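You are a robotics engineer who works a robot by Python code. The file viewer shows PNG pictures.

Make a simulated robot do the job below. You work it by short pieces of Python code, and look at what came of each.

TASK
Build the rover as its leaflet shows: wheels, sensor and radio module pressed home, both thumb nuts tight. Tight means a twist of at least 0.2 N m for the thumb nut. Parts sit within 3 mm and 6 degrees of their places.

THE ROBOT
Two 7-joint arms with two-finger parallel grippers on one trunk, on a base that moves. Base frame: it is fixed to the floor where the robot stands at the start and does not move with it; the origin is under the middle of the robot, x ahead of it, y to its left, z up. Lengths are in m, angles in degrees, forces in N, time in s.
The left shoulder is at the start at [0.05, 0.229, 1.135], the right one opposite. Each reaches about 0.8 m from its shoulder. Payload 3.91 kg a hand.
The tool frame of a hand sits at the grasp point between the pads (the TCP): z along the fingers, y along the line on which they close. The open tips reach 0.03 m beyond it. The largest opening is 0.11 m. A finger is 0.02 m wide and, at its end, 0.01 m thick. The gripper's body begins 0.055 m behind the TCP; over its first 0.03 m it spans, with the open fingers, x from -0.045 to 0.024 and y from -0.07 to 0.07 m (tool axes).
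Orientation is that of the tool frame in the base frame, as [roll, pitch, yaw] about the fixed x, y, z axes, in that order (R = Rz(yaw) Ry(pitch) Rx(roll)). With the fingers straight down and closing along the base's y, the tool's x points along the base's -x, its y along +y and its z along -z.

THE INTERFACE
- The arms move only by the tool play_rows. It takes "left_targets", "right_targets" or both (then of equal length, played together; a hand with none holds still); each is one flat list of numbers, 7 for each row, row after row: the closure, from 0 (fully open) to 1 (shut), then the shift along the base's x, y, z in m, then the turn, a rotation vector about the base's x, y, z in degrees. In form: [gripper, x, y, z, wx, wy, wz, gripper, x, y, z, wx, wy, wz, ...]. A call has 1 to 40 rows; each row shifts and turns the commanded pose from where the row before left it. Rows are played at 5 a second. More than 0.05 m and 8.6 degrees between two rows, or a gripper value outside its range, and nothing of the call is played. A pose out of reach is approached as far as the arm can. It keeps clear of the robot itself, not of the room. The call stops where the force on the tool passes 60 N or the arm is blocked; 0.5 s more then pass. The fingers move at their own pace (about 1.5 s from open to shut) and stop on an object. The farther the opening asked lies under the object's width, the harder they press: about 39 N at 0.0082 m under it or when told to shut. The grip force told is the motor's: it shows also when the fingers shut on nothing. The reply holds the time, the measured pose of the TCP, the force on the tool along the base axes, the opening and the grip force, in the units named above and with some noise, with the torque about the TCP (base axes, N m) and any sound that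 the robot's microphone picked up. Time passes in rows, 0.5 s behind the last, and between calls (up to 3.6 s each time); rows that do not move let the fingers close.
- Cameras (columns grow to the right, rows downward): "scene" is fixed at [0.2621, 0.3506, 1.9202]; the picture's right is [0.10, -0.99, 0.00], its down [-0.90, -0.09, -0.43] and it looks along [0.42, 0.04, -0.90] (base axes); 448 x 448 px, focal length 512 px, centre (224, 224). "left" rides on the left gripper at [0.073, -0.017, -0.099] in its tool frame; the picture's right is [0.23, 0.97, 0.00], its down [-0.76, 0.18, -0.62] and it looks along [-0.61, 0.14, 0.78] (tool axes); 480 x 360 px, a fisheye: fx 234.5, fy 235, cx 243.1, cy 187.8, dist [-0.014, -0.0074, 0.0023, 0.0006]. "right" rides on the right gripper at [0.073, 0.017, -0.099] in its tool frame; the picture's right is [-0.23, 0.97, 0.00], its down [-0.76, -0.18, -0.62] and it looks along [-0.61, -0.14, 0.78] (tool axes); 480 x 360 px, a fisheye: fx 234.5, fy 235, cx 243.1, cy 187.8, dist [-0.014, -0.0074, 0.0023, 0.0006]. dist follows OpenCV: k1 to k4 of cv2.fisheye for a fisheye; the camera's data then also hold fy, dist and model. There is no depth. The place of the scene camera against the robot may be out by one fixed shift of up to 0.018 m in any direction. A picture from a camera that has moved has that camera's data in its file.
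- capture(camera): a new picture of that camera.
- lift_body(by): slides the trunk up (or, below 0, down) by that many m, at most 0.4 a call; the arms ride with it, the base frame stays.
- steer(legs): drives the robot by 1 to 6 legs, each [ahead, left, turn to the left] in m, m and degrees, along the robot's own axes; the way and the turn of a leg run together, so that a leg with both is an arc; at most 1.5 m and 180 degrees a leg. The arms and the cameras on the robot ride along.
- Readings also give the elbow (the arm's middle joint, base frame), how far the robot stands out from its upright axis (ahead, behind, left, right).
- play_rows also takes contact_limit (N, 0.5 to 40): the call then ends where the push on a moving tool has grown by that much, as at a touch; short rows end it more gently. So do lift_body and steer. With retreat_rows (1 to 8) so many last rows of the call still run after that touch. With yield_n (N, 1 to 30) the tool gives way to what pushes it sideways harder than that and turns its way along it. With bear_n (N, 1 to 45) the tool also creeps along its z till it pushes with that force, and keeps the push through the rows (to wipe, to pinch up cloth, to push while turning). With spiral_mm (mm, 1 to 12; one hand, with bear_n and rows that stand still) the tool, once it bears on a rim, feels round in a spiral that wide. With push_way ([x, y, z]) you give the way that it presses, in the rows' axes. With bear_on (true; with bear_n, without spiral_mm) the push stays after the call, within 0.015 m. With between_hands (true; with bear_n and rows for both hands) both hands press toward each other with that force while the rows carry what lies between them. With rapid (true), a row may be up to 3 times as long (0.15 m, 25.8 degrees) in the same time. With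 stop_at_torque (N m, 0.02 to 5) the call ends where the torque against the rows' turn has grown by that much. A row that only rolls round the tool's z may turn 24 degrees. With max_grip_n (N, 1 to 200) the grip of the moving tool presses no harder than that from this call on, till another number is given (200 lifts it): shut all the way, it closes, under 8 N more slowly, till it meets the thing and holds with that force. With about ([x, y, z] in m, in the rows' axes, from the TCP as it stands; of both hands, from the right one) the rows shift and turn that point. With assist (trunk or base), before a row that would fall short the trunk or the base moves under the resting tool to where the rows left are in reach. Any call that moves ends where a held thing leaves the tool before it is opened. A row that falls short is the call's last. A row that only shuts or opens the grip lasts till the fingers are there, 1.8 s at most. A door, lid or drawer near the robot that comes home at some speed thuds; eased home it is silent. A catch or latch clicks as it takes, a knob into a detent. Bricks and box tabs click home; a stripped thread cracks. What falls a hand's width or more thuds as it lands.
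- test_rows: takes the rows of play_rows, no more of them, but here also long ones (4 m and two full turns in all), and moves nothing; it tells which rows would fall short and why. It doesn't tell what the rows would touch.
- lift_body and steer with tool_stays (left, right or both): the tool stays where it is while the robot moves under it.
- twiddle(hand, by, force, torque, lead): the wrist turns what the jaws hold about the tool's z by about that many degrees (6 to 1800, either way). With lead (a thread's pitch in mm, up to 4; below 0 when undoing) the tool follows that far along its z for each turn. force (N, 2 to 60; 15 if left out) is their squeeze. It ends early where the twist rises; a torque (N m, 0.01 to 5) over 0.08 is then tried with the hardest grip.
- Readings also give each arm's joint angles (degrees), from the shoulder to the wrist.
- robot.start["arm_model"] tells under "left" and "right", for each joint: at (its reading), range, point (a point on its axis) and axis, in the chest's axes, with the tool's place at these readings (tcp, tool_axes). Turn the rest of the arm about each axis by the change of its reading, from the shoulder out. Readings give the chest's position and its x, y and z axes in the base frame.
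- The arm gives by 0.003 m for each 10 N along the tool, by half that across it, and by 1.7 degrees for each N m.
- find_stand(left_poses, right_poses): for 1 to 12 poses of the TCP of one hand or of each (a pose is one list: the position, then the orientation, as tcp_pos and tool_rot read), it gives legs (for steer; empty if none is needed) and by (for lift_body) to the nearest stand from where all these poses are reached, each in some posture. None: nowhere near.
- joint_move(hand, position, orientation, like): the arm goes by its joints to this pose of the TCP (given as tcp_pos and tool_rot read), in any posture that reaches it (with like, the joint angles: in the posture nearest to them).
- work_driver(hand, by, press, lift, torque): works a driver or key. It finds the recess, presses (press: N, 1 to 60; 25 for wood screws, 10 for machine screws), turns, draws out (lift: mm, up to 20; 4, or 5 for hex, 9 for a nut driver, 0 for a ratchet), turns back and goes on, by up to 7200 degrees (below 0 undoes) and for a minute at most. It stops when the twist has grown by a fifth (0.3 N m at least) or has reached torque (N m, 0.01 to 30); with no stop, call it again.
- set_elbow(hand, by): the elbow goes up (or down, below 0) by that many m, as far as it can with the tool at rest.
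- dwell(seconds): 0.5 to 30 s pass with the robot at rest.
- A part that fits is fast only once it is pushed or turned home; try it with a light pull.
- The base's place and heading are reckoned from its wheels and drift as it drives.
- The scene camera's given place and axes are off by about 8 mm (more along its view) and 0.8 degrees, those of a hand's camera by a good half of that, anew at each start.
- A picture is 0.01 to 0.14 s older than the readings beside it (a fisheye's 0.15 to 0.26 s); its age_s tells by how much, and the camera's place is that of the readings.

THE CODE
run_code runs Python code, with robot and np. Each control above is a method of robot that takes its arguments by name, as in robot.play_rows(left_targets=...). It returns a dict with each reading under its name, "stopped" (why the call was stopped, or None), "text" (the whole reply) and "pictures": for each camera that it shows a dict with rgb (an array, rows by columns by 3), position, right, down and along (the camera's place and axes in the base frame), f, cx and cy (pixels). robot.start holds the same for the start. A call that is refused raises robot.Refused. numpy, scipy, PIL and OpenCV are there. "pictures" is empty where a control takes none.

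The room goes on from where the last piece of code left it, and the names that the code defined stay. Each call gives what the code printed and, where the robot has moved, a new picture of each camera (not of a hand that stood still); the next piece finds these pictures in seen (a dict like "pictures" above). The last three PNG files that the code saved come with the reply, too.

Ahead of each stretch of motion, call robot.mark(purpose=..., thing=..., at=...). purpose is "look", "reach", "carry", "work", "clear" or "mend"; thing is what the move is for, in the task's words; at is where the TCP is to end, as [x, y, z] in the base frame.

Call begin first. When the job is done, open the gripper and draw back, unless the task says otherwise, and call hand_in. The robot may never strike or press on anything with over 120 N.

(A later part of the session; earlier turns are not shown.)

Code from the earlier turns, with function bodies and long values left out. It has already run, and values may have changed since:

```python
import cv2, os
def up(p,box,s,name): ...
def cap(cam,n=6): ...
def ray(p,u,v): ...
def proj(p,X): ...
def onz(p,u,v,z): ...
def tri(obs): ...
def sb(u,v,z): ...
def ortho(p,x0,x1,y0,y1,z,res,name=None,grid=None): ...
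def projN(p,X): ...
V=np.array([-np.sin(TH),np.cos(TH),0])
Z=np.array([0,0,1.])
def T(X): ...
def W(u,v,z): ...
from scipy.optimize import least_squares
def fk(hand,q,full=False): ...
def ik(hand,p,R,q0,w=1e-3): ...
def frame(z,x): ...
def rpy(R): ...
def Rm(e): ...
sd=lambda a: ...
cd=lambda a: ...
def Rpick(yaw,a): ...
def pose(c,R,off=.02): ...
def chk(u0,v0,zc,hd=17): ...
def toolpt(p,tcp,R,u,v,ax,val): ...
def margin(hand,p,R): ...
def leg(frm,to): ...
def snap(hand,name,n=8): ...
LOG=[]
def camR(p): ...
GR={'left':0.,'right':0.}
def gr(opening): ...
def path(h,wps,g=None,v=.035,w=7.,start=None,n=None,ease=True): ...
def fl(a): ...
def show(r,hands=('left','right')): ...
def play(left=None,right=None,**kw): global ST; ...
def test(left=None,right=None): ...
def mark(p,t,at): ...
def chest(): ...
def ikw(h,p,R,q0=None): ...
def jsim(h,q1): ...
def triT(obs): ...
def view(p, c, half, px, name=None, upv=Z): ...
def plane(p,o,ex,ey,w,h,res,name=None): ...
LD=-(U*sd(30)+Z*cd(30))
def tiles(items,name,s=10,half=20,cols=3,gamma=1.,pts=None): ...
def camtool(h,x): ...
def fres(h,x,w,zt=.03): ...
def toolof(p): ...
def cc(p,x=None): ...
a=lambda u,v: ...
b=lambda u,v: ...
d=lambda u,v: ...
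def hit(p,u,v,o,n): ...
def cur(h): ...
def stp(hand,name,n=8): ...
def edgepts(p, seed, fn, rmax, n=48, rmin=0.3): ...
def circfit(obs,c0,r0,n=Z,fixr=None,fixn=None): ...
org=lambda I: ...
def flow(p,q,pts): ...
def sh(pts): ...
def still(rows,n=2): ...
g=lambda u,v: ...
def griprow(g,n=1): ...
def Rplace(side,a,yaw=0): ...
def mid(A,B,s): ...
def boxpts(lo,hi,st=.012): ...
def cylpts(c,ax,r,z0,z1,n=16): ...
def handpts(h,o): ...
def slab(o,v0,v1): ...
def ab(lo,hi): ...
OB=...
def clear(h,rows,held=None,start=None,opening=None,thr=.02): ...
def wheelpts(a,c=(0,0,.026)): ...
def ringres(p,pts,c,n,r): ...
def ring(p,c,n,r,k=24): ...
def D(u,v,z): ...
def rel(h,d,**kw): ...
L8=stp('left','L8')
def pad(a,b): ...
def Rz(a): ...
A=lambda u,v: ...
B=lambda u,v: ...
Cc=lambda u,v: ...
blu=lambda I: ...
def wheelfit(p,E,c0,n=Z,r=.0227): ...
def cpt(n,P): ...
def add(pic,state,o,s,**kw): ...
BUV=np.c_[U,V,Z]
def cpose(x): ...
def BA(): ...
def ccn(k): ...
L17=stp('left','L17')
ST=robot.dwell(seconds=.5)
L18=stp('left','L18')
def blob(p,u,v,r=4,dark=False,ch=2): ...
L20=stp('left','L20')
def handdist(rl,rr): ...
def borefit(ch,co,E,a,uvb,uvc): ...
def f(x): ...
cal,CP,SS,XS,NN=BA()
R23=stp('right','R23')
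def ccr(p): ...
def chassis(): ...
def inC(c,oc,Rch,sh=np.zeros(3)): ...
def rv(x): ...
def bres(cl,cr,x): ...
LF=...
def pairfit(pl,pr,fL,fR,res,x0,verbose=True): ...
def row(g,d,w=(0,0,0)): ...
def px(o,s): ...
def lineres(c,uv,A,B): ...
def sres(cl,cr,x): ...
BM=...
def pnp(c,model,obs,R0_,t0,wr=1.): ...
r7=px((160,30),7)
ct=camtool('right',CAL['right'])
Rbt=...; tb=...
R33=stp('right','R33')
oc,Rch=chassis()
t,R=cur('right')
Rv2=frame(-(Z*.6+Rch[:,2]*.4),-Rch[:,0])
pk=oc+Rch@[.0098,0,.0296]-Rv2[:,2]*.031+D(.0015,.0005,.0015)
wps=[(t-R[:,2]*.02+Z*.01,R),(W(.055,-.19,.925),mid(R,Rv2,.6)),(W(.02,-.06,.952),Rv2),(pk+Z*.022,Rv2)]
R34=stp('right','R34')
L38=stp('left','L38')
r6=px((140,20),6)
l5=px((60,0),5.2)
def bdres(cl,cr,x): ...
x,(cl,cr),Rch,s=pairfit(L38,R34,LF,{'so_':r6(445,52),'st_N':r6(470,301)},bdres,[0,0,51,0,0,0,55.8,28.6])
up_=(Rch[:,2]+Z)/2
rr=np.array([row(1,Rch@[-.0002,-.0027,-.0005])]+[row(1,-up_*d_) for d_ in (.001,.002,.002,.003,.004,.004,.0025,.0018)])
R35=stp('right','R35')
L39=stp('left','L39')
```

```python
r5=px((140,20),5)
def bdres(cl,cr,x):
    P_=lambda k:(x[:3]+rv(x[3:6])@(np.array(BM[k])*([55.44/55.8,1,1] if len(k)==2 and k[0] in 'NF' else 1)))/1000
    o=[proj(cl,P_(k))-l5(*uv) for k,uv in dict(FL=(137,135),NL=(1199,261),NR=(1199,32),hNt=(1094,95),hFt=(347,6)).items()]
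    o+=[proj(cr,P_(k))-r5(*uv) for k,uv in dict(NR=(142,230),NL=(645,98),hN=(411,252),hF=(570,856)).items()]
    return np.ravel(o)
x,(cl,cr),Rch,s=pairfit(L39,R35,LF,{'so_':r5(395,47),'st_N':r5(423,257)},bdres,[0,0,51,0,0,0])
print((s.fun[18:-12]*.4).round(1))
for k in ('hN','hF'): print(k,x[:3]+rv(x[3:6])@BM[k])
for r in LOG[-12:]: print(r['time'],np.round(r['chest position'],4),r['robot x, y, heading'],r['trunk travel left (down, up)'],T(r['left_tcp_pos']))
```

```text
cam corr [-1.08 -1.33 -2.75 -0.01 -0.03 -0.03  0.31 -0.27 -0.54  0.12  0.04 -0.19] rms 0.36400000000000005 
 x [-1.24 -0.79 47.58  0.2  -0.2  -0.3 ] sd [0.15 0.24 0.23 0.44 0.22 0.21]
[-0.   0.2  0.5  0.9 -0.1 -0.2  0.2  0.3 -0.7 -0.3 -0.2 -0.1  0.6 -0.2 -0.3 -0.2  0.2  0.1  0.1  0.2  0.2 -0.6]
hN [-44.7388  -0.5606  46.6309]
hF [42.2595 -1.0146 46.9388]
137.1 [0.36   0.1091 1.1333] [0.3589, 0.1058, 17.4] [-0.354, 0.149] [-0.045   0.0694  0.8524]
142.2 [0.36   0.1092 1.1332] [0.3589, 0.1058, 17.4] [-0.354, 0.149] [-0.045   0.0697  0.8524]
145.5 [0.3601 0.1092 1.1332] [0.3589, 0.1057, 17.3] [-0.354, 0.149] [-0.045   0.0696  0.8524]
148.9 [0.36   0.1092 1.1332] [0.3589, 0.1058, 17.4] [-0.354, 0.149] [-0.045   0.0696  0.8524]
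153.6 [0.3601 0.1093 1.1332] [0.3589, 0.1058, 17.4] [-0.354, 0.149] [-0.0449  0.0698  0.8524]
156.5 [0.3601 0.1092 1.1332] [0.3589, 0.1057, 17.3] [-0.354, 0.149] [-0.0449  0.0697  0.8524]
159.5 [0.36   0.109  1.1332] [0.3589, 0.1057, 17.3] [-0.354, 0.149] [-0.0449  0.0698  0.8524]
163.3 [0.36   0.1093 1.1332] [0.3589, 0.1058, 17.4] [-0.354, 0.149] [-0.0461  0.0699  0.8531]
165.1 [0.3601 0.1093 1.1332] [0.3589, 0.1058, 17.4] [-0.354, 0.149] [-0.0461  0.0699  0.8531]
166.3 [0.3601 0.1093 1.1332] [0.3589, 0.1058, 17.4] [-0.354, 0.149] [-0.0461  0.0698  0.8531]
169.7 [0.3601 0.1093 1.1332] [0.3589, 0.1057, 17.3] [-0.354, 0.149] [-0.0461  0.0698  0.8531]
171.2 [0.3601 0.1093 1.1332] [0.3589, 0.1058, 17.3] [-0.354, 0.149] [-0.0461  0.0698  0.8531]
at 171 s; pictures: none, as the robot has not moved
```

```python
play(right=still(np.array([row(1,Rch@[.0011,.0007,-.0005],[0,0,.2])]),2))
R36=stp('right','R36'); L40=stp('left','L40')
def track(p,q,uvs,win=11):
    g1=cv2.cvtColor(p['rgb'],cv2.COLOR_RGB2GRAY);g2=cv2.cvtColor(q['rgb'],cv2.COLOR_RGB2GRAY)
    P_=(np.array(list(uvs.values()),np.float32)-.5).reshape(-1,1,2); Q,_,_=cv2.calcOpticalFlowPyrLK(g1,g2,P_,None,winSize=(win,win),maxLevel=1); return dict(zip(uvs,Q.reshape(-1,2)+.5))
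oL={k:l5(*uv) for k,uv in dict(FL=(137,135),NL=(1199,261),NR=(1199,32),hNt=(1094,95)).items()}; oL2=track(L39,L40,oL)
fR=track(R35,R36,{'so_':r5(395,47),'st_N':r5(423,257)},7); print({k:oL2[k]-oL[k] for k in oL},fR)
def bdres(cl,cr,x):
    P_=lambda k:(x[:3]+rv(x[3:6])@(np.array(BM[k])*([55.44/55.8,1,1] if len(k)==2 and k[0] in 'NF' else 1)))/1000
    o=[proj(cl,P_(k))-uv for k,uv in oL2.items()]
    o+=[proj(cr,P_(k))-r5(*uv) for k,uv in dict(NR=(142,230),NL=(645,98),hN=(411,252),hF=(570,856)).items()]
    return np.ravel(o)
x,(cl,cr),Rch,s=pairfit(L40,R36,LF,fR,bdres,[0,0,47,0,0,0])
tiles([(R35,222,70),(R36,222,70),(R35,254,191),(R36,254,191)],'a.png',s=20,half=12,cols=2)
```

```text
t 171.9 stopped: None
  > right joints allow a turn about the tool's z of: [270.0, -70.0]
  right uvz [ 0.0151 -0.0121  0.9338] rot [179.6, -0.2, -162.8] F [-0.6  0.5  1.6] Q [ 0.04  0.04 -0.06] open 0.0179 grip 24.6 
    q [86.5, -10.3, -88.1, 75.8, -93.8, 91.2, -93.7] elb [-0.02 -0.31  1.12]
R36 tool by camera [ 0.0164 -0.0122  0.9333] [ 179.57   -0.1  -162.95] diff [-1.3 -0.1  0.5]
L40 tool by camera [-0.0463  0.0698  0.8509] [178.91 -56.99 -71.28] diff [-1.9  0.2  1.2]
{'FL': array([-0.7005, -0.3028]), 'NL': array([-0.8613, -0.3389]), 'NR': array([-1.0134, -0.3559]), 'hNt': array([-1.0496, -0.5556])} {'so_': array([168.7863,  41.5004], dtype=float32), 'st_N': array([224.7567,  70.041 ], dtype=float32)}
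cam corr [-1.12  7.8  -1.61 -3.15  0.53  2.73 -0.14  2.99  0.25 -6.69 -1.95  4.03] rms 5.28 
 x [ 0.84  1.13 50.02  9.88  4.04 -7.68] sd [0.16 0.24 0.27 0.44 0.23 0.21]
at 172 s; pictures: scene, a.png
```

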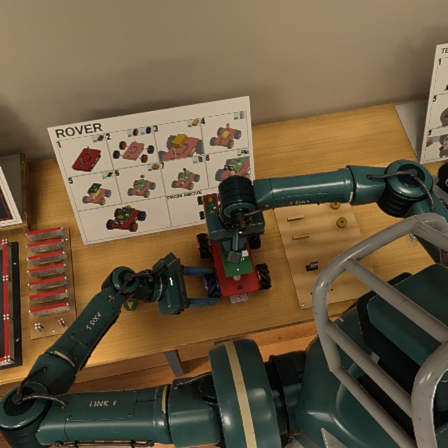

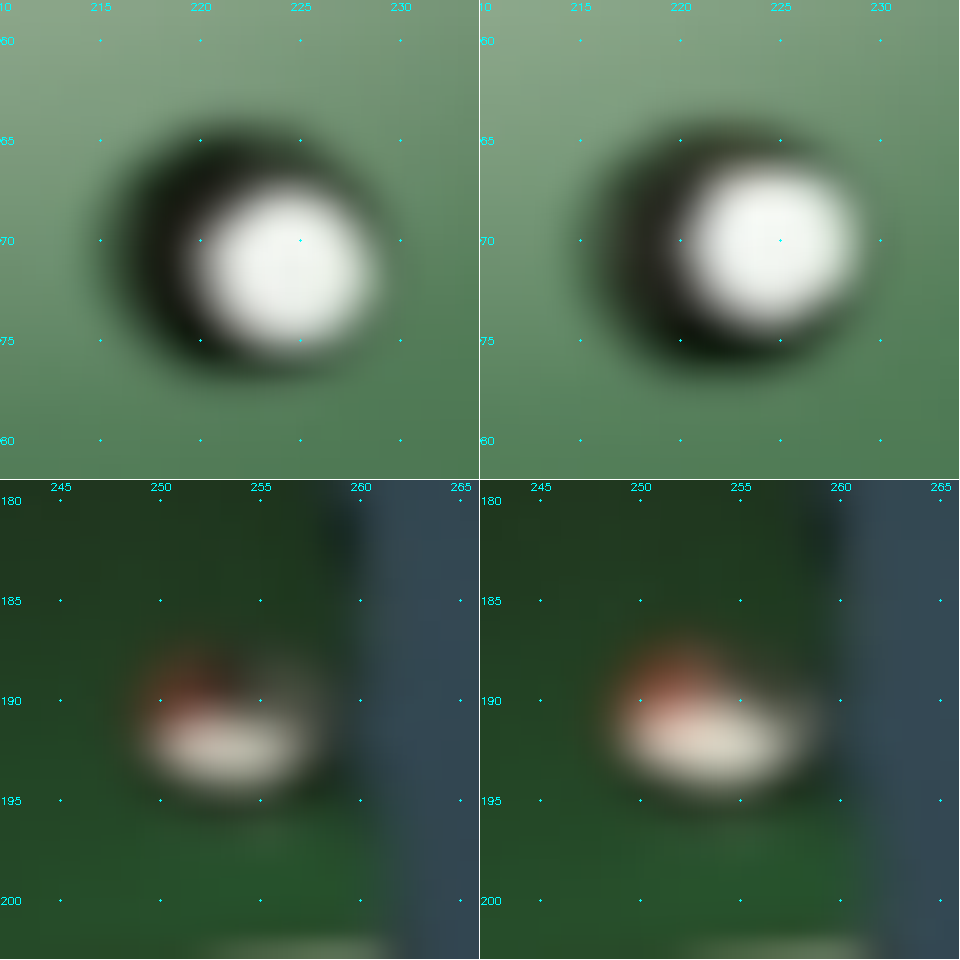

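```python
Rch=chassis()[1]
play(right=still(np.array([row(1,Rch@[.0003,.001,.0004])]),2))
R37=stp('right','R37'); L41=stp('left','L41')
oL3=track(L39,L41,oL); print({k:oL3[k]-oL[k] for k in oL})
tiles([(R36,222,70),(R37,222,70),(R36,254,191),(R37,254,191)],'a.png',s=20,half=12,cols=2)
```

```text
t 172.6 stopped: None
  > right joints allow a turn about the tool's z of: [270.0, -70.0]
  right uvz [ 0.0159 -0.0111  0.9326] rot [179.7, 0.0, -162.7] F [-1.2 -0.2 -1.3] Q [ 0.04 -0.02 -0.02] open 0.0179 grip 24.5 
    q [86.6, -10.5, -88.2, 75.5, -93.9, 91.2, -93.9] elb [-0.03 -0.31  1.12]
R37 tool by camera [ 0.0155 -0.0119  0.934 ] [ 179.75    0.03 -162.85] diff [ 0.5 -0.7 -1.4]
L41 tool by camera [-0.0463  0.0698  0.8509] [178.9  -56.98 -71.27] diff [-1.9  0.2  1.2]
{'FL': array([-1.7941,  0.8874]), 'NL': array([-1.2711, -0.1656]), 'NR': array([-1.6291,  0.1901]), 'hNt': array([-1.9485, -0.0473])}
at 173 s; pictures: scene, a.png
```

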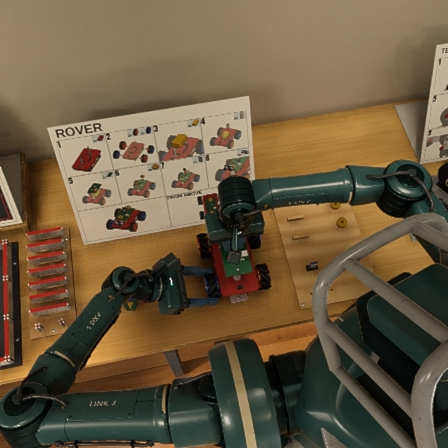

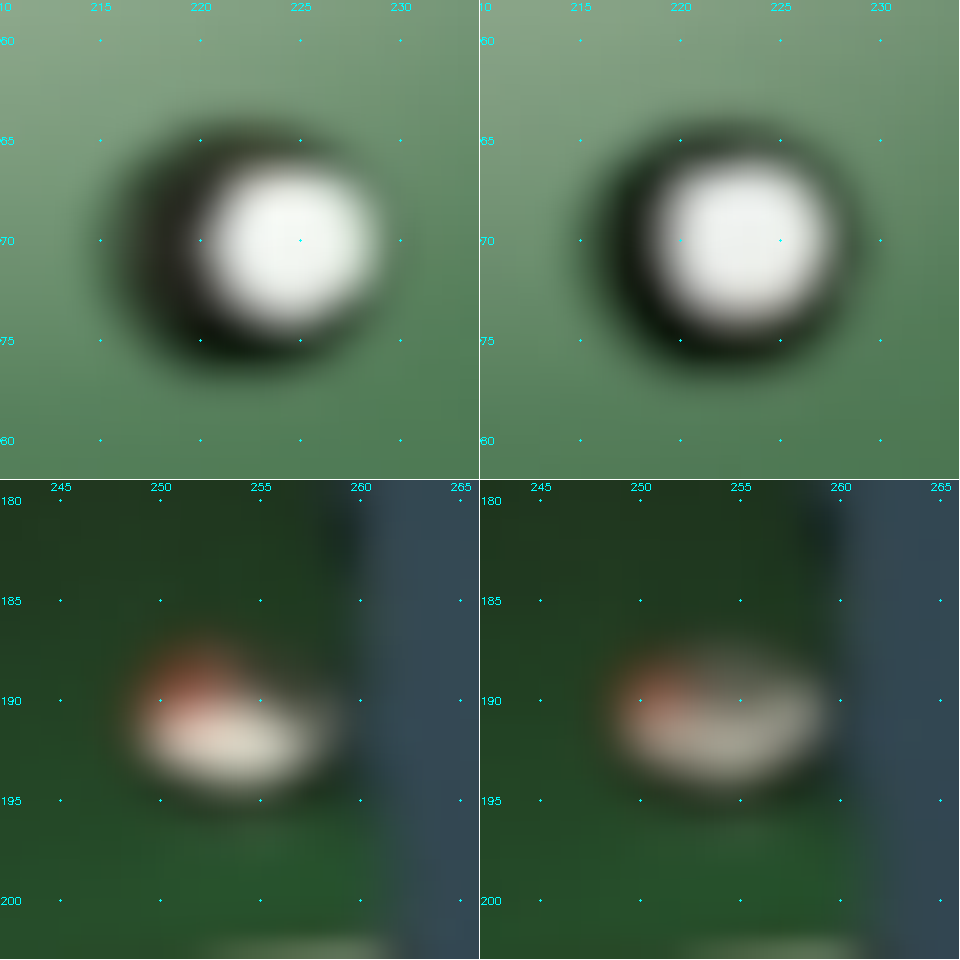

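```python
rr=np.array([row(1,-up_*d_) for d_ in (.001,.002,.002,.003,.004,.004,.002,.0012)])
play(right=still(rr,2),contact_limit=4)
R38=stp('right','R38'); L42=stp('left','L42')
up(R38,(140,20,340,210),5,'a.png'); up(L42,(60,0,330,110),5.2,'b.png')
```

```text
t 174.7 stopped: stopped in row 8 (right hand): the force on the tool changed by as much as was asked; the commanded pose now lies on the row's line, as far along as the tool got
  > right joints allow a turn about the tool's z of: [270.0, -70.0]
  > stopped in row 8 (right hand): the force on the tool changed by as much as was asked; the commanded pose now lies on the row's line, as far along as the tool got
  right uvz [ 0.0153 -0.0113  0.9174] rot [179.7, 0.0, -162.7] F [0.4 0.2 0.7] Q [ 0.04 -0.02  0.02] open 0.0179 grip 24.2 
    q [85.2, -10.4, -89.6, 75.3, -94.9, 89.8, -94.0] elb [-0.02 -0.31  1.11]
R38 tool by camera [ 0.0161 -0.0114  0.9176] [ 179.65   -0.02 -162.84] diff [-0.8 -0.2 -0.2]
L42 tool by camera [-0.0461  0.0698  0.8509] [178.9  -56.99 -71.33] diff [-1.9  0.2  1.2]
at 175 s; pictures: scene, right, a.png, b.png
```

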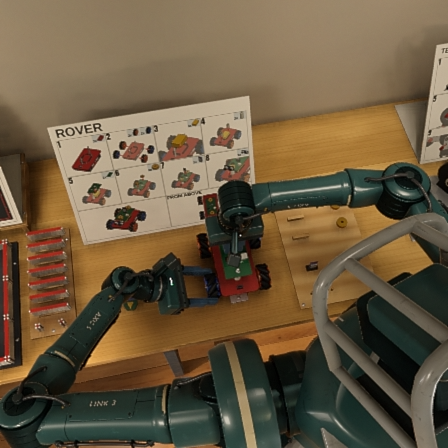

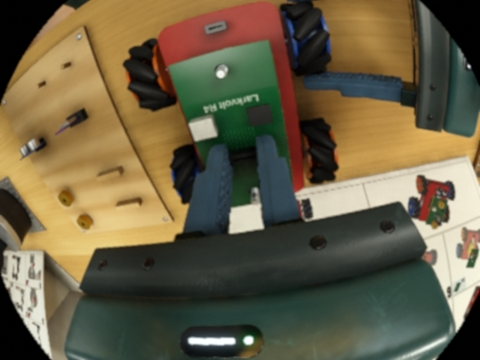

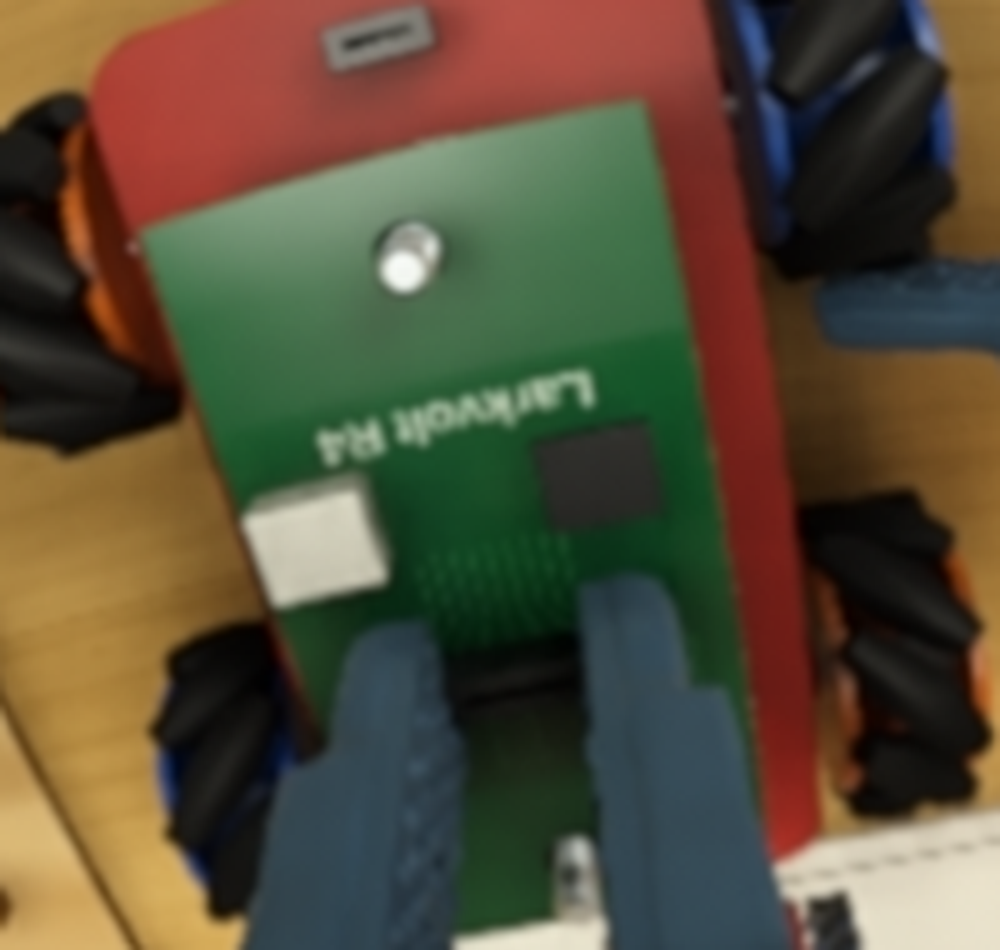

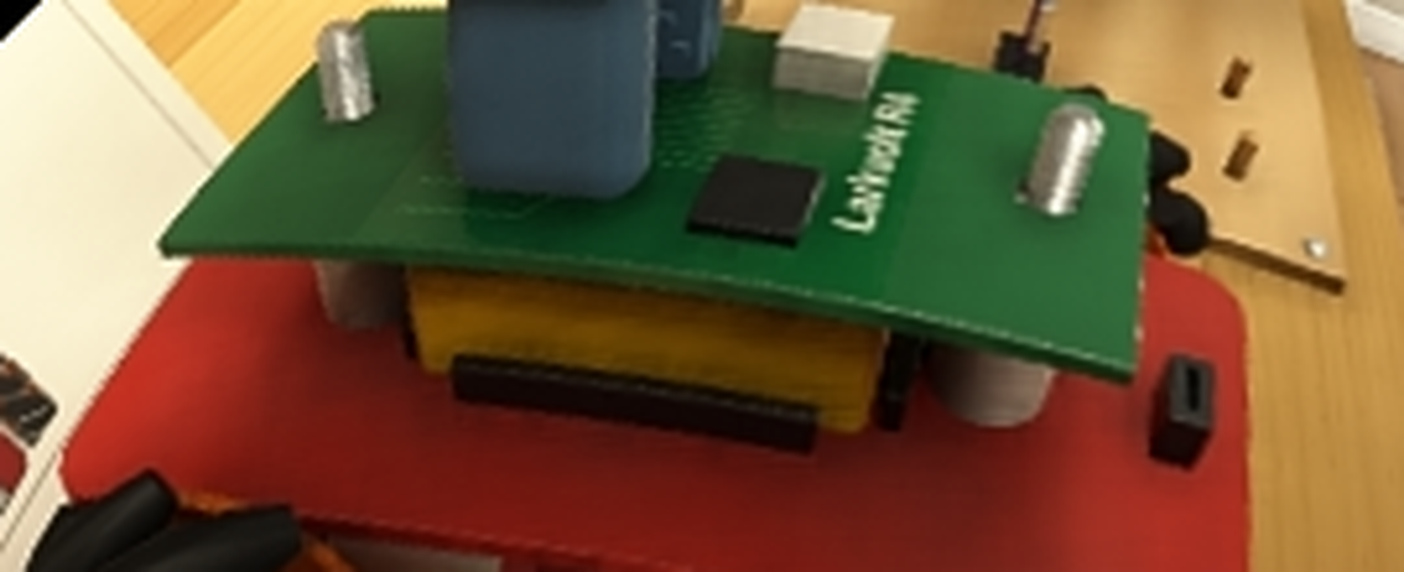

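```python
print([hit(cl,*l5(*uv),np.array([0,.0286,0]),np.array([0,1.,0])) for uv in [(156,241),(1138,366)]])
tiles([(R33,135,174),(R23,428,136),(L8,255,12),(L18,143,76),(L20,283,8),(R33,163,226)],'a.png',s=9,half=24,cols=3)
cr=cc(R33); print([T(onz(cr,*uv,.8177)) for uv in [(134.8,177.6),(163.3,230.3),(116.5,177),(154,178)]])
plane(L17,W(.129,.326-.18,.802)-LD*.19,-V,LD,.045,.04,.00006,'b.png');
```

```text
[array([0.0537, 0.0286, 0.0396]), array([-0.0532,  0.0286,  0.0359])]
[array([ 0.0608, -0.289 ,  0.8177]), array([ 0.1105, -0.2879,  0.8177]), array([ 0.0564, -0.3006,  0.8177]), array([ 0.0653, -0.2771,  0.8177])]
at 175 s; pictures: a.png, b.png
```

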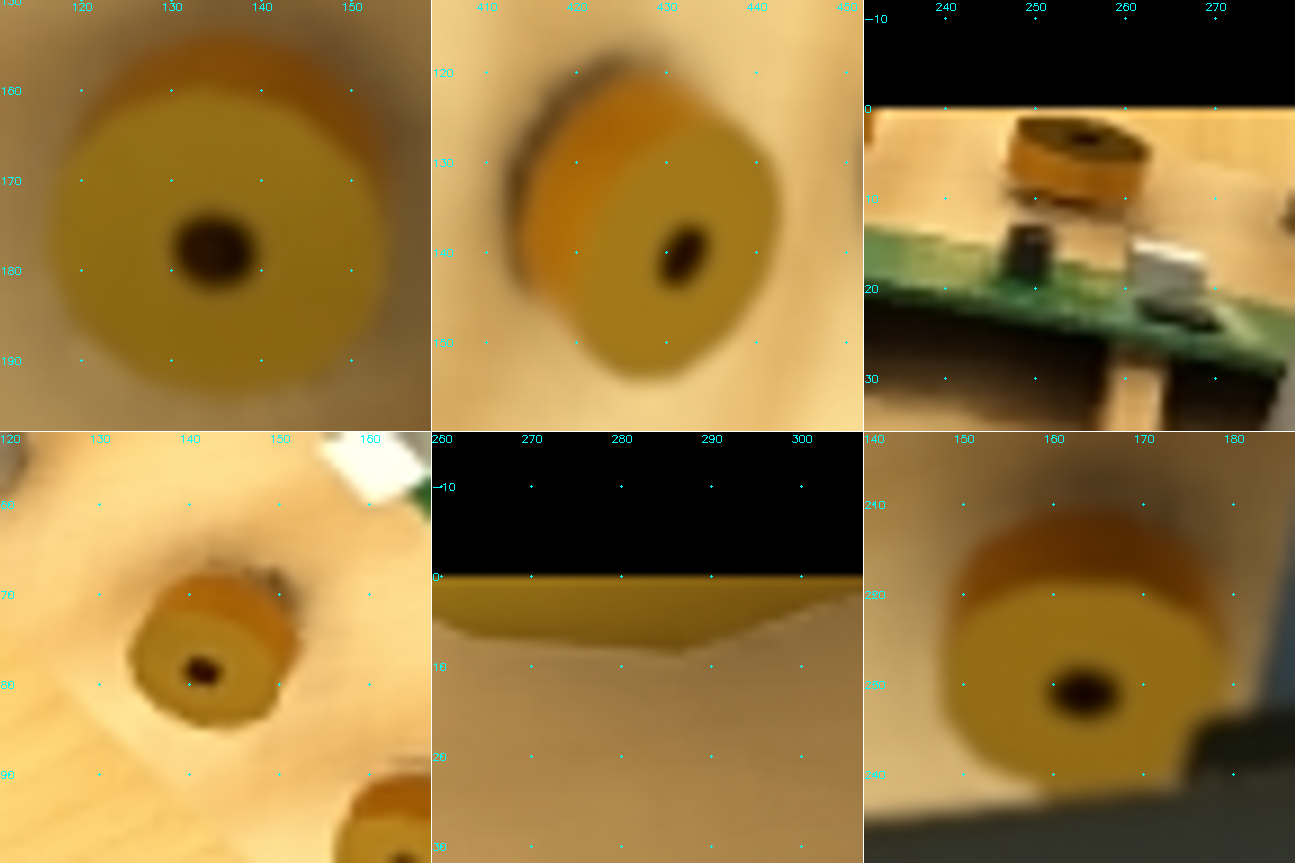

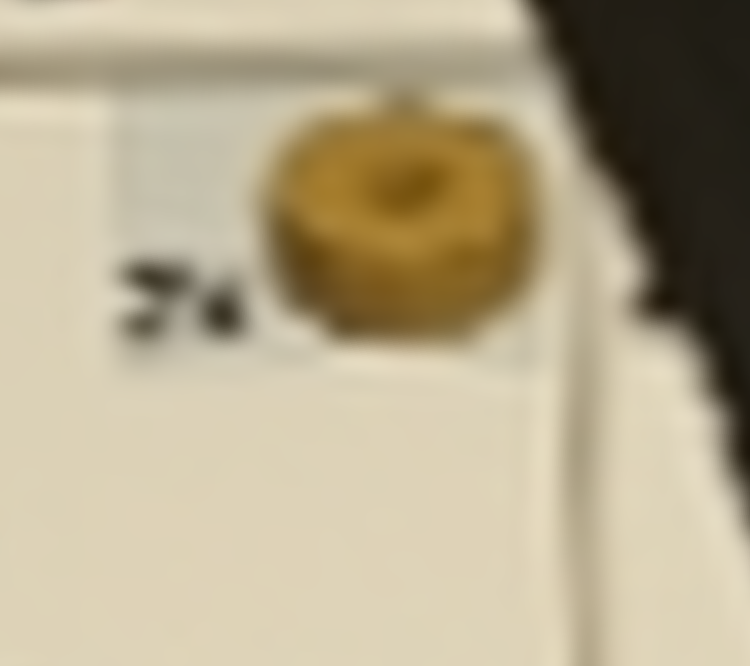

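```python
print('white',[Rbt.T@(hit(ct,*r7(*x),tb+Rbt[:,2]*.007,Rbt[:,2])-tb) for x in [(257,533),(403,497),(432,605),(296,650)]])
OB['brd']=ab([-.052,-.041,.8],[.06,.017,.885])
t,R=cur('right'); Rv=Rpick(.3,0); ps=W(.1105,-.288,.839)+D(.001,.002,.001)
wps=[(t+Z*.022,R),(W(.03,-.08,.945),Rv),(W(.1,-.25,.915),Rv),(ps+Z*.03,Rv),(ps,Rv)]
rr=np.vstack([griprow(gr(.032)),path('right',wps,g=gr(.032),v=.03)]); rr[5:,0]=gr(.044); rr=still(rr,2)
test(right=rr); clear('right',rr)
mark('reach','thumb nut',ps)
play(right=rr)
R39=stp('right','R39'); L43=stp('left','L43')
up(R39,(160,80,340,220),6,'a.png'); up(L43,(60,0,330,110),5.2,'b.png')
```

```text
white [array([-0.0205, -0.0257,  0.007 ]), array([-0.0202, -0.0111,  0.007 ]), array([-0.0088, -0.0113,  0.007 ]), array([-0.0077, -0.0257,  0.007 ])]
every row is in reach
18 rows {('batt', 'finger'): (0.0155, 0), ('brd', 'finger'): (0.0024, 0), ('nut1', 'finger'): (0.0089, 15), ('table', 'finger'): (0.009, 17), ('tray', 'finger'): (0.004, 17)}
t 178.7 stopped: None
  > right joints allow a turn about the tool's z of: [310.0, -50.0]
  right uvz [ 0.1107 -0.2846  0.8409] rot [-179.9, -0.4, -162.5] F [-0.8 -0.2 -0.5] Q [0.01 0.01 0.  ] open 0.0439 grip 0.2 
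    q [78.0, 31.5, -91.8, 90.1, -100.1, 82.2, -120.7] elb [-0.05 -0.53  1.08]
R39 tool by camera [ 0.1101 -0.2839  0.8406] [-179.85   -0.34 -162.27] diff [0.6 0.8 0.3]
L43 tool by camera [-0.0461  0.0699  0.8509] [178.88 -56.99 -71.3 ] diff [-1.9  0.1  1.1]
at 179 s; pictures: scene, right, a.png, b.png
```

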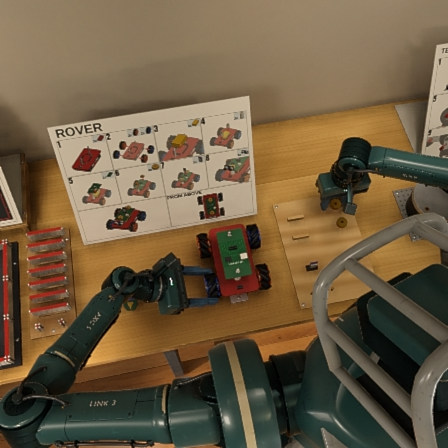

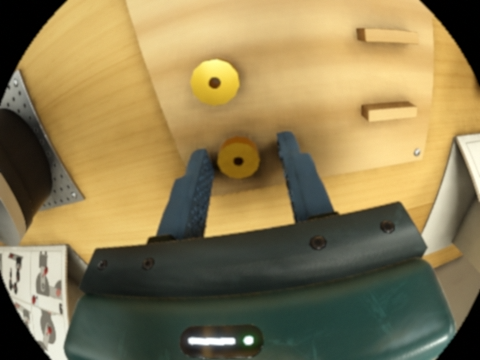

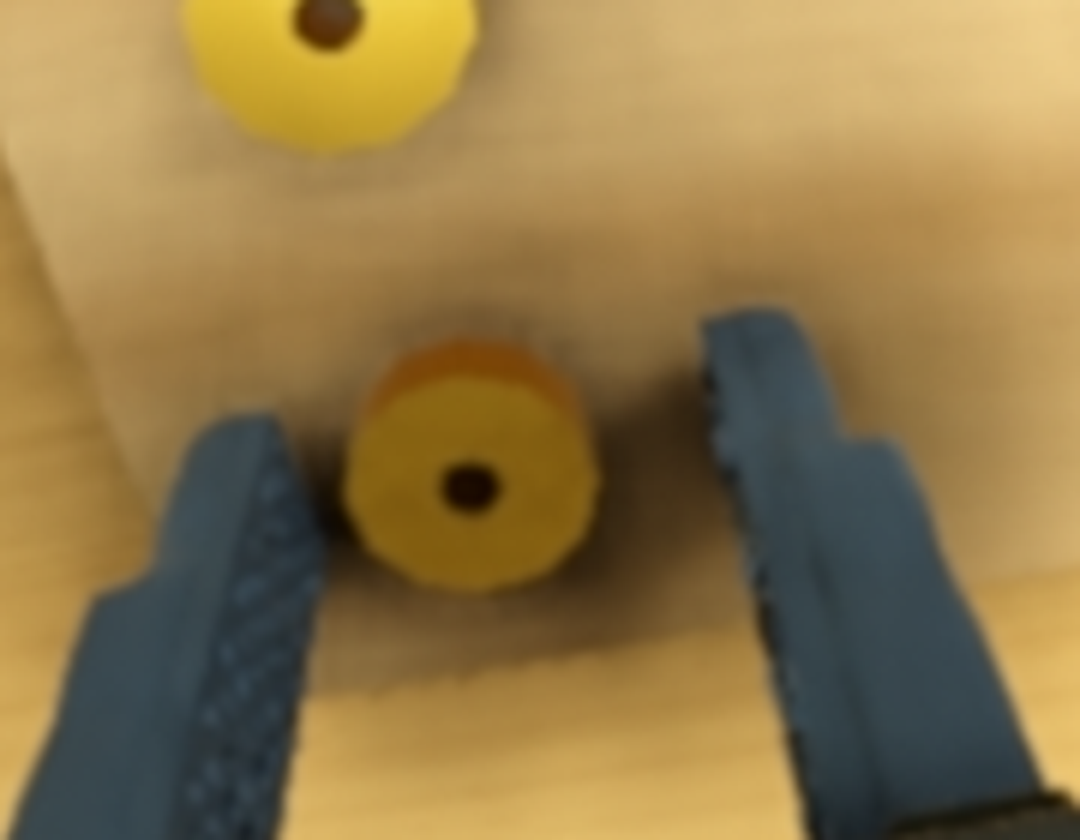

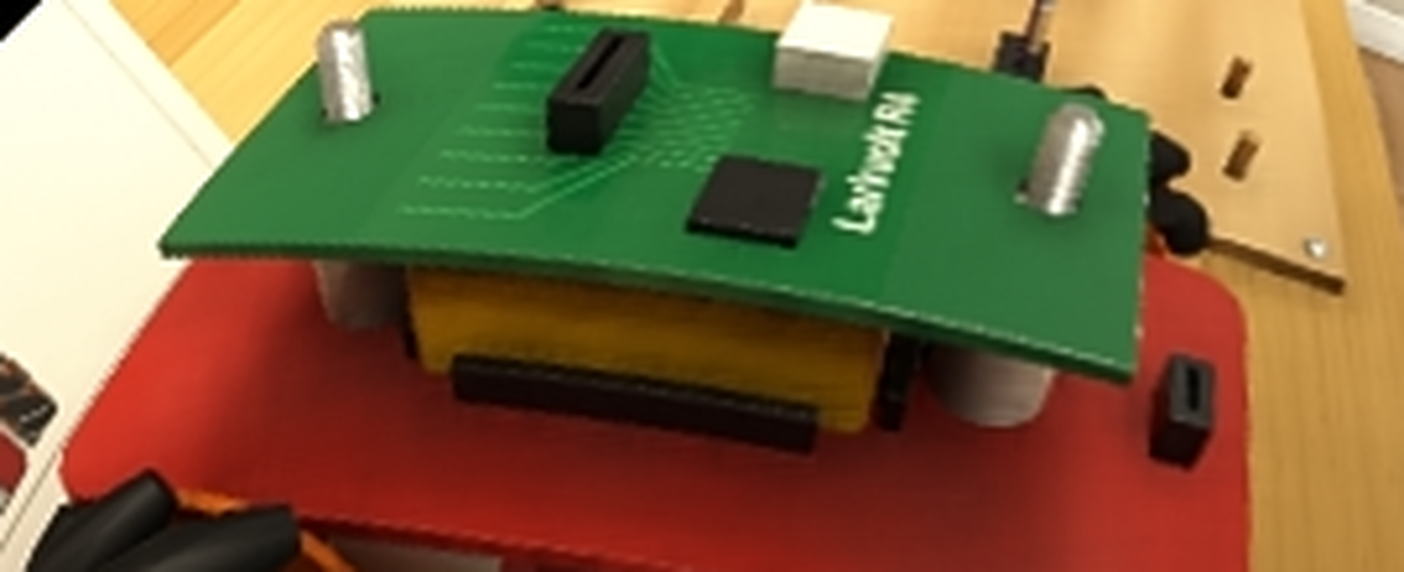

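```python
cr=ccr(R39); h1=blob(R39,238.4,161.3,7,True); h2=blob(R39,214.7,82.6,8,True); sc_=blob(R39,417.4,152.5,5); print(h1,h2,sc_)
s=least_squares(lambda x:np.r_[np.concatenate([(proj(cr,XS[k]-x/1000)-uv)/.5 for k,uv in (('nut1',h1),('nut2',h2),('sFLb',sc_))]),x/1.3],np.zeros(3)); print(s.x,s.fun)
nt=cr['R'].T@(onz(cr,*h1,XS['nut1'][2]-s.x[2]/1000)-cr['t']); print(nt)
r6=px((160,80),6); print([cr['R'].T@(onz(cr,*r6(*uv),XS['nut1'][2]-s.x[2]/1000)-cr['t'])-nt for uv in [(343,485),(601,475),(470,592),(470,376)]])
```

```text
(np.float64(238.46756599941978), np.float64(161.4332390484479)) (np.float64(214.5871298662597), np.float64(83.21536764285348)) (np.float64(417.44578325516284), np.float64(151.8134854372831))
[ 0.0897 -0.3394  0.3598] [ 0.0967 -0.9822 -0.2046 -0.1133 -0.0197  1.5012  0.069  -0.2611  0.2768]
[-0.0007 -0.0039  0.0231]
[array([ 0.0034, -0.0127,  0.0001]), array([-0.0014,  0.0133, -0.    ]), array([-0.0127, -0.0032, -0.0001]), array([0.0126, 0.003 , 0.0001])]
at 179 s; pictures: none, as the robot has not moved
```

```python
t,R=cur('right')
play(right=np.vstack([row(GR['right'],R@[-.0007,-.003,.001]),griprow(1,2)]),max_grip_n=20)
OB.pop('nut1'); oc,Rch=chassis(); t,R=cur('right')
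pk=oc+Rch@[.0435,0,.045]-Rv2[:,2]*.034+D(.0015,-.001,.002)
wps=[(t+Z*.035,R),(W(.09,-.2,.935),Rv2),(W(.052,-.05,.952),Rv2),(pk+Z*.005,Rv2)]
rr=still(path('right',wps,v=.03)); test(right=rr); clear('right',rr,cylpts([0,0,.034],[0,0,1],.013,-.012,0),opening=.026)
if ST['right_opening']>.02:
    mark('carry','thumb nut',pk)
    play(right=rr); print(T(wps[-1][0]))
    R40=stp('right','R40'); L44=stp('left','L44')
    up(R40,(160,0,340,200),6,'a.png'); up(L44,(70,0,220,90),8,'b.png')
```

```text
t 180.4 stopped: None
  > right joints allow a turn about the tool's z of: [300.0, -50.0]
  right uvz [ 0.1122 -0.2881  0.8389] rot [-179.9, -0.4, -162.4] F [ 0.2 -0.5  0. ] Q [-0.02  0.02  0.02] open 0.0253 grip 17.4 
    q [77.8, 31.8, -91.9, 89.8, -100.1, 82.0, -121.3] elb [-0.05 -0.53  1.08]
every row is in reach
16 rows {('table', 'finger'): (0.0137, 0), ('tray', 'finger'): (0.0087, 0), ('table', 'held'): (0.0098, 0), ('tray', 'held'): (0.0048, 0), ('stF', 'finger'): (0.0124, 13), ('stF', 'held'): (0.008, 13), ('brd', 'held'): (0.0184, 13)}
t 183.7 stopped: None
  > right joints allow a turn about the tool's z of: [270.0, -70.0]
  right uvz [ 0.0459 -0.0121  0.9358] rot [179.7, 0.3, -162.9] F [ 0.8 -0.5 -0.4] Q [ 0.01 -0.    0.03] open 0.0253 grip 16.8 
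    q [87.2, -11.4, -87.9, 68.7, -93.8, 91.2, -99.7] elb [-0.03 -0.31  1.12]
[ 0.0493 -0.0131  0.9375]
R40 tool by camera [ 0.0473 -0.0126  0.9377] [ 179.74    0.35 -162.85] diff [-1.5 -0.4 -1.9]
L44 tool by camera [-0.0463  0.0698  0.8509] [178.86 -56.98 -71.26] diff [-1.9  0.2  1.1]
at 184 s; pictures: scene, right, a.png, b.png
```

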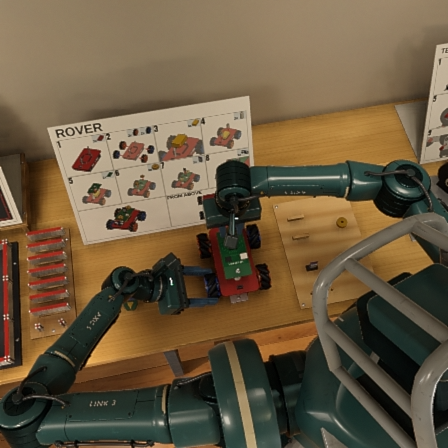

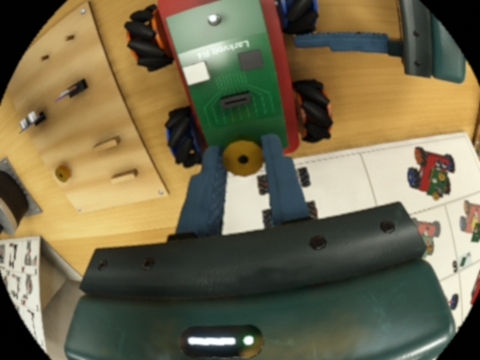

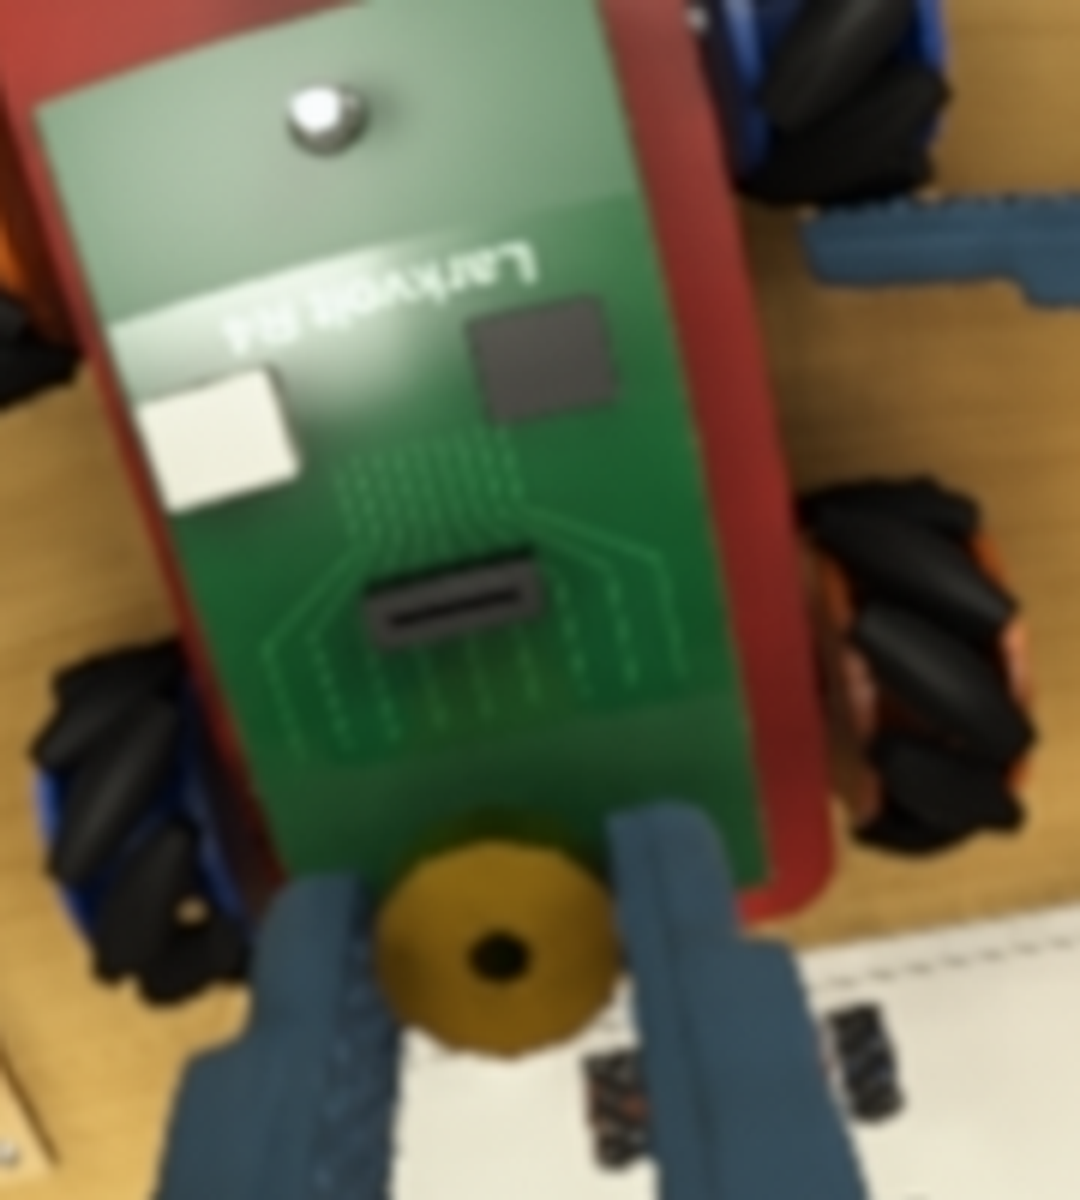

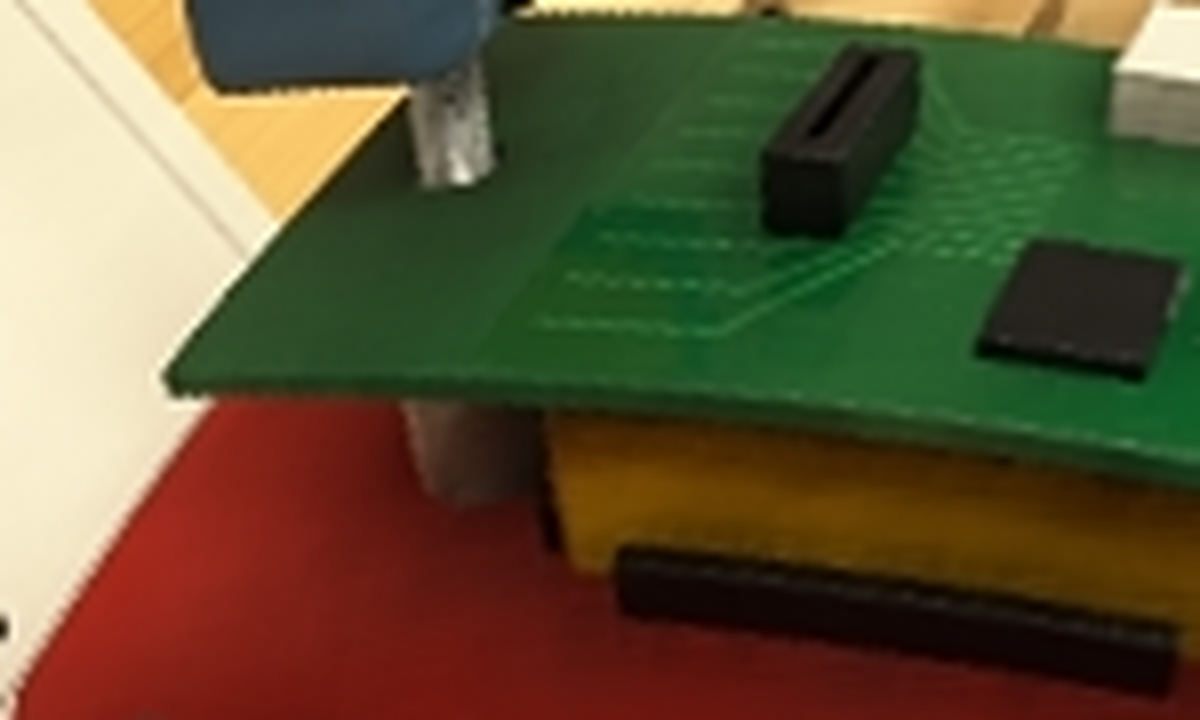

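```python
r6=px((160,0),6); l8=px((70,0),8)
for k in ('NR','NL','FR','FL'): BM[k][0]=np.sign(BM[k][0])*55.5
LB={k:l5(*uv) for k,uv in dict(FL=(156,241),NL=(1138,366),NR=(1150,117),FR=(367,8),so=(598,62)).items()}
def mkn(ob_r,hole,zt):
    def nres(cl,cr,x):
        P_=lambda k:(x[3:6]+rv(x[6:9])@np.array(BM[k]))/1000
        o=[proj(cl,P_(k))-uv for k,uv in LB.items()]+[proj(cr,P_(k))-uv for k,uv in ob_r.items()]+[proj(cr,x[:3]/1000)-hole]
        return np.r_[np.ravel(o),((cr['R'].T@(x[:3]/1000-cr['t']))[2]-zt)*1000*.6,x[6:8]*.8]
    return nres
hole=blob(R40,243.3,159.5,7,True)
x,(cl,cr),Rch,s=pairfit(L44,R40,LF,{'st_N':r6(313,103)},mkn(dict(NR=r6(35,108),FL=r6(773,882),so=r6(456,607),hN=r6(329,118)),hole,.022),[43.5,0,62,0,0,31,0,0,0])
print((s.fun[18:-12]*.4).round(1)); print('in tool',cr['R'].T@(x[:3]/1000-cr['t']),'axis',cr['R'][:,2],'bottom',x[:3]+cr['R'][:,2]*12)
fp=[cr['t']+cr['R']@[sx*.0096,y_,z_] for sx in (1,-1) for y_,z_ in ((.0211,.029),(.0127,.03),(.0211,.02))]
tiles([(L44,116,12)],'a.png',s=14,half=30,cols=1,pts=[projN(cl,np.array(fp))])
```

```text
cam corr [-1.91 -1.68 -1.32 -0.02  0.02  0.05  0.3  -0.2  -0.47  0.25 -0.13  0.  ] rms 0.38 
 x [41.13 -2.62 62.33  0.58 -0.29 32.53  0.01  0.01 -0.16] sd [0.53 0.45 0.82 0.15 0.23 0.24 0.32 0.22 0.23]
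[ 0.6  0.9 -0.5 -0.2 -0.3  0.1 -0.5 -0.8  0.1  0.3  0.4  0.3 -0.3 -0.5  0.1  0.3 -0.3 -0.8  0.2  0.2  0.   0.  -0.   0.   0. ]
in tool [ 0.0005 -0.0005  0.022 ] axis [ 0.0094 -0.0072 -0.9999] bottom [41.2384 -2.703  50.3354]
at 184 s; pictures: a.png
```

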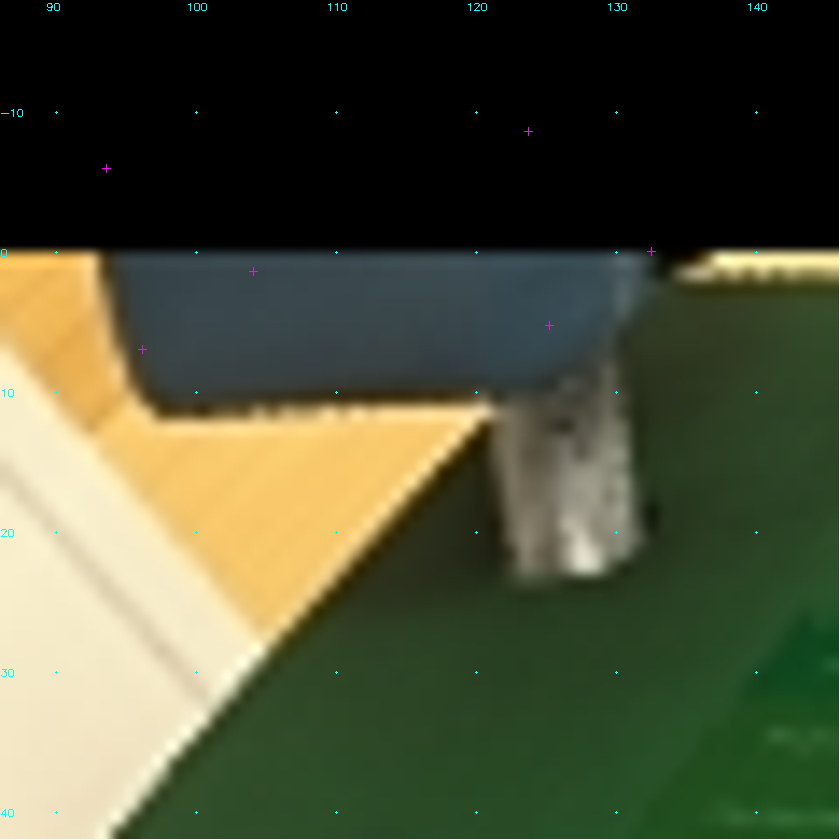

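```python
play(right=still(np.array([row(1,Rch@[.0022,.0024,-.002])]),2))
R41=stp('right','R41'); L45=stp('left','L45')
def tm(p,q,uvs,w=6,sr=9):
    out={}; A_=cv2.resize(p['rgb'],None,fx=4,fy=4,interpolation=cv2.INTER_CUBIC); B_=cv2.resize(q['rgb'],None,fx=4,fy=4,interpolation=cv2.INTER_CUBIC)
    A_=cv2.copyMakeBorder(A_,*[80]*4,cv2.BORDER_REPLICATE); B_=cv2.copyMakeBorder(B_,*[80]*4,cv2.BORDER_REPLICATE)
    for k,uv in uvs.items():
        x0,y0=int(uv[0]*4)+80,int(uv[1]*4)+80; m=cv2.matchTemplate(B_[y0-4*(w+sr):y0+4*(w+sr),x0-4*(w+sr):x0+4*(w+sr)],A_[y0-4*w:y0+4*w,x0-4*w:x0+4*w],cv2.TM_CCOEFF_NORMED)
        _,mv,_,ml=cv2.minMaxLoc(m); out[k]=np.array(uv)+np.array(ml)/4-sr
        if mv<.9: print('weak',k,mv)
    return out
o40=dict(NR=r6(35,108),FL=r6(773,882),so=r6(456,607),hN=r6(329,118),st_N=r6(313,103)); o41=tm(R40,R41,o40); print({k:o41[k]-o40[k] for k in o40})
st=o41.pop('st_N')
x,(cl,cr),Rch,s=pairfit(L45,R41,LF,{'st_N':st},mkn(o41,hole,.022),[43.5,0,62,0,0,31,0,0,0])
print('bottom',x[:3]+cr['R'][:,2]*12)
fp=[cr['t']+cr['R']@[sx*.0096,y_,z_] for sx in (1,-1) for y_,z_ in ((.0226,.03),(.0226,.02))]
tiles([(L45,116,22)],'a.png',s=14,half=30,cols=1,pts=[projN(cl,np.array(fp))])
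```

```text
t 184.4 stopped: None
  > right joints allow a turn about the tool's z of: [270.0, -70.0]
  right uvz [ 0.049  -0.0104  0.9339] rot [179.7, 0.3, -162.9] F [ 0.2 -0.2 -0.5] Q [0.03 0.02 0.03] open 0.0253 grip 16.2 
    q [87.0, -11.9, -88.1, 67.5, -94.0, 90.9, -100.4] elb [-0.03 -0.3   1.12]
R41 tool by camera [ 0.0494 -0.0103  0.9348] [ 179.73    0.23 -162.86] diff [-0.4  0.  -0.9]
L45 tool by camera [-0.0463  0.0698  0.8509] [178.86 -56.98 -71.26] diff [-1.9  0.2  1.1]
weak FL 0.8612367510795593
{'NR': array([-5.5 , -1.25]), 'FL': array([-1.75, -0.25]), 'so': array([-3.75, -1.  ]), 'hN': array([-6.  , -1.75]), 'st_N': array([-6.  , -1.75])}
cam corr [-2.06 -1.73 -1.23 -0.02  0.03  0.2   0.27 -0.12 -0.39  0.31 -0.15  0.07] rms 0.41200000000000003 
 x [43.08 -0.48 59.61  0.48 -0.11 32.63 -0.07 -0.14  0.06] sd [0.53 0.45 0.82 0.15 0.23 0.24 0.32 0.22 0.23]
bottom [43.162  -0.5748 47.6103]
at 184 s; pictures: scene, a.png
```

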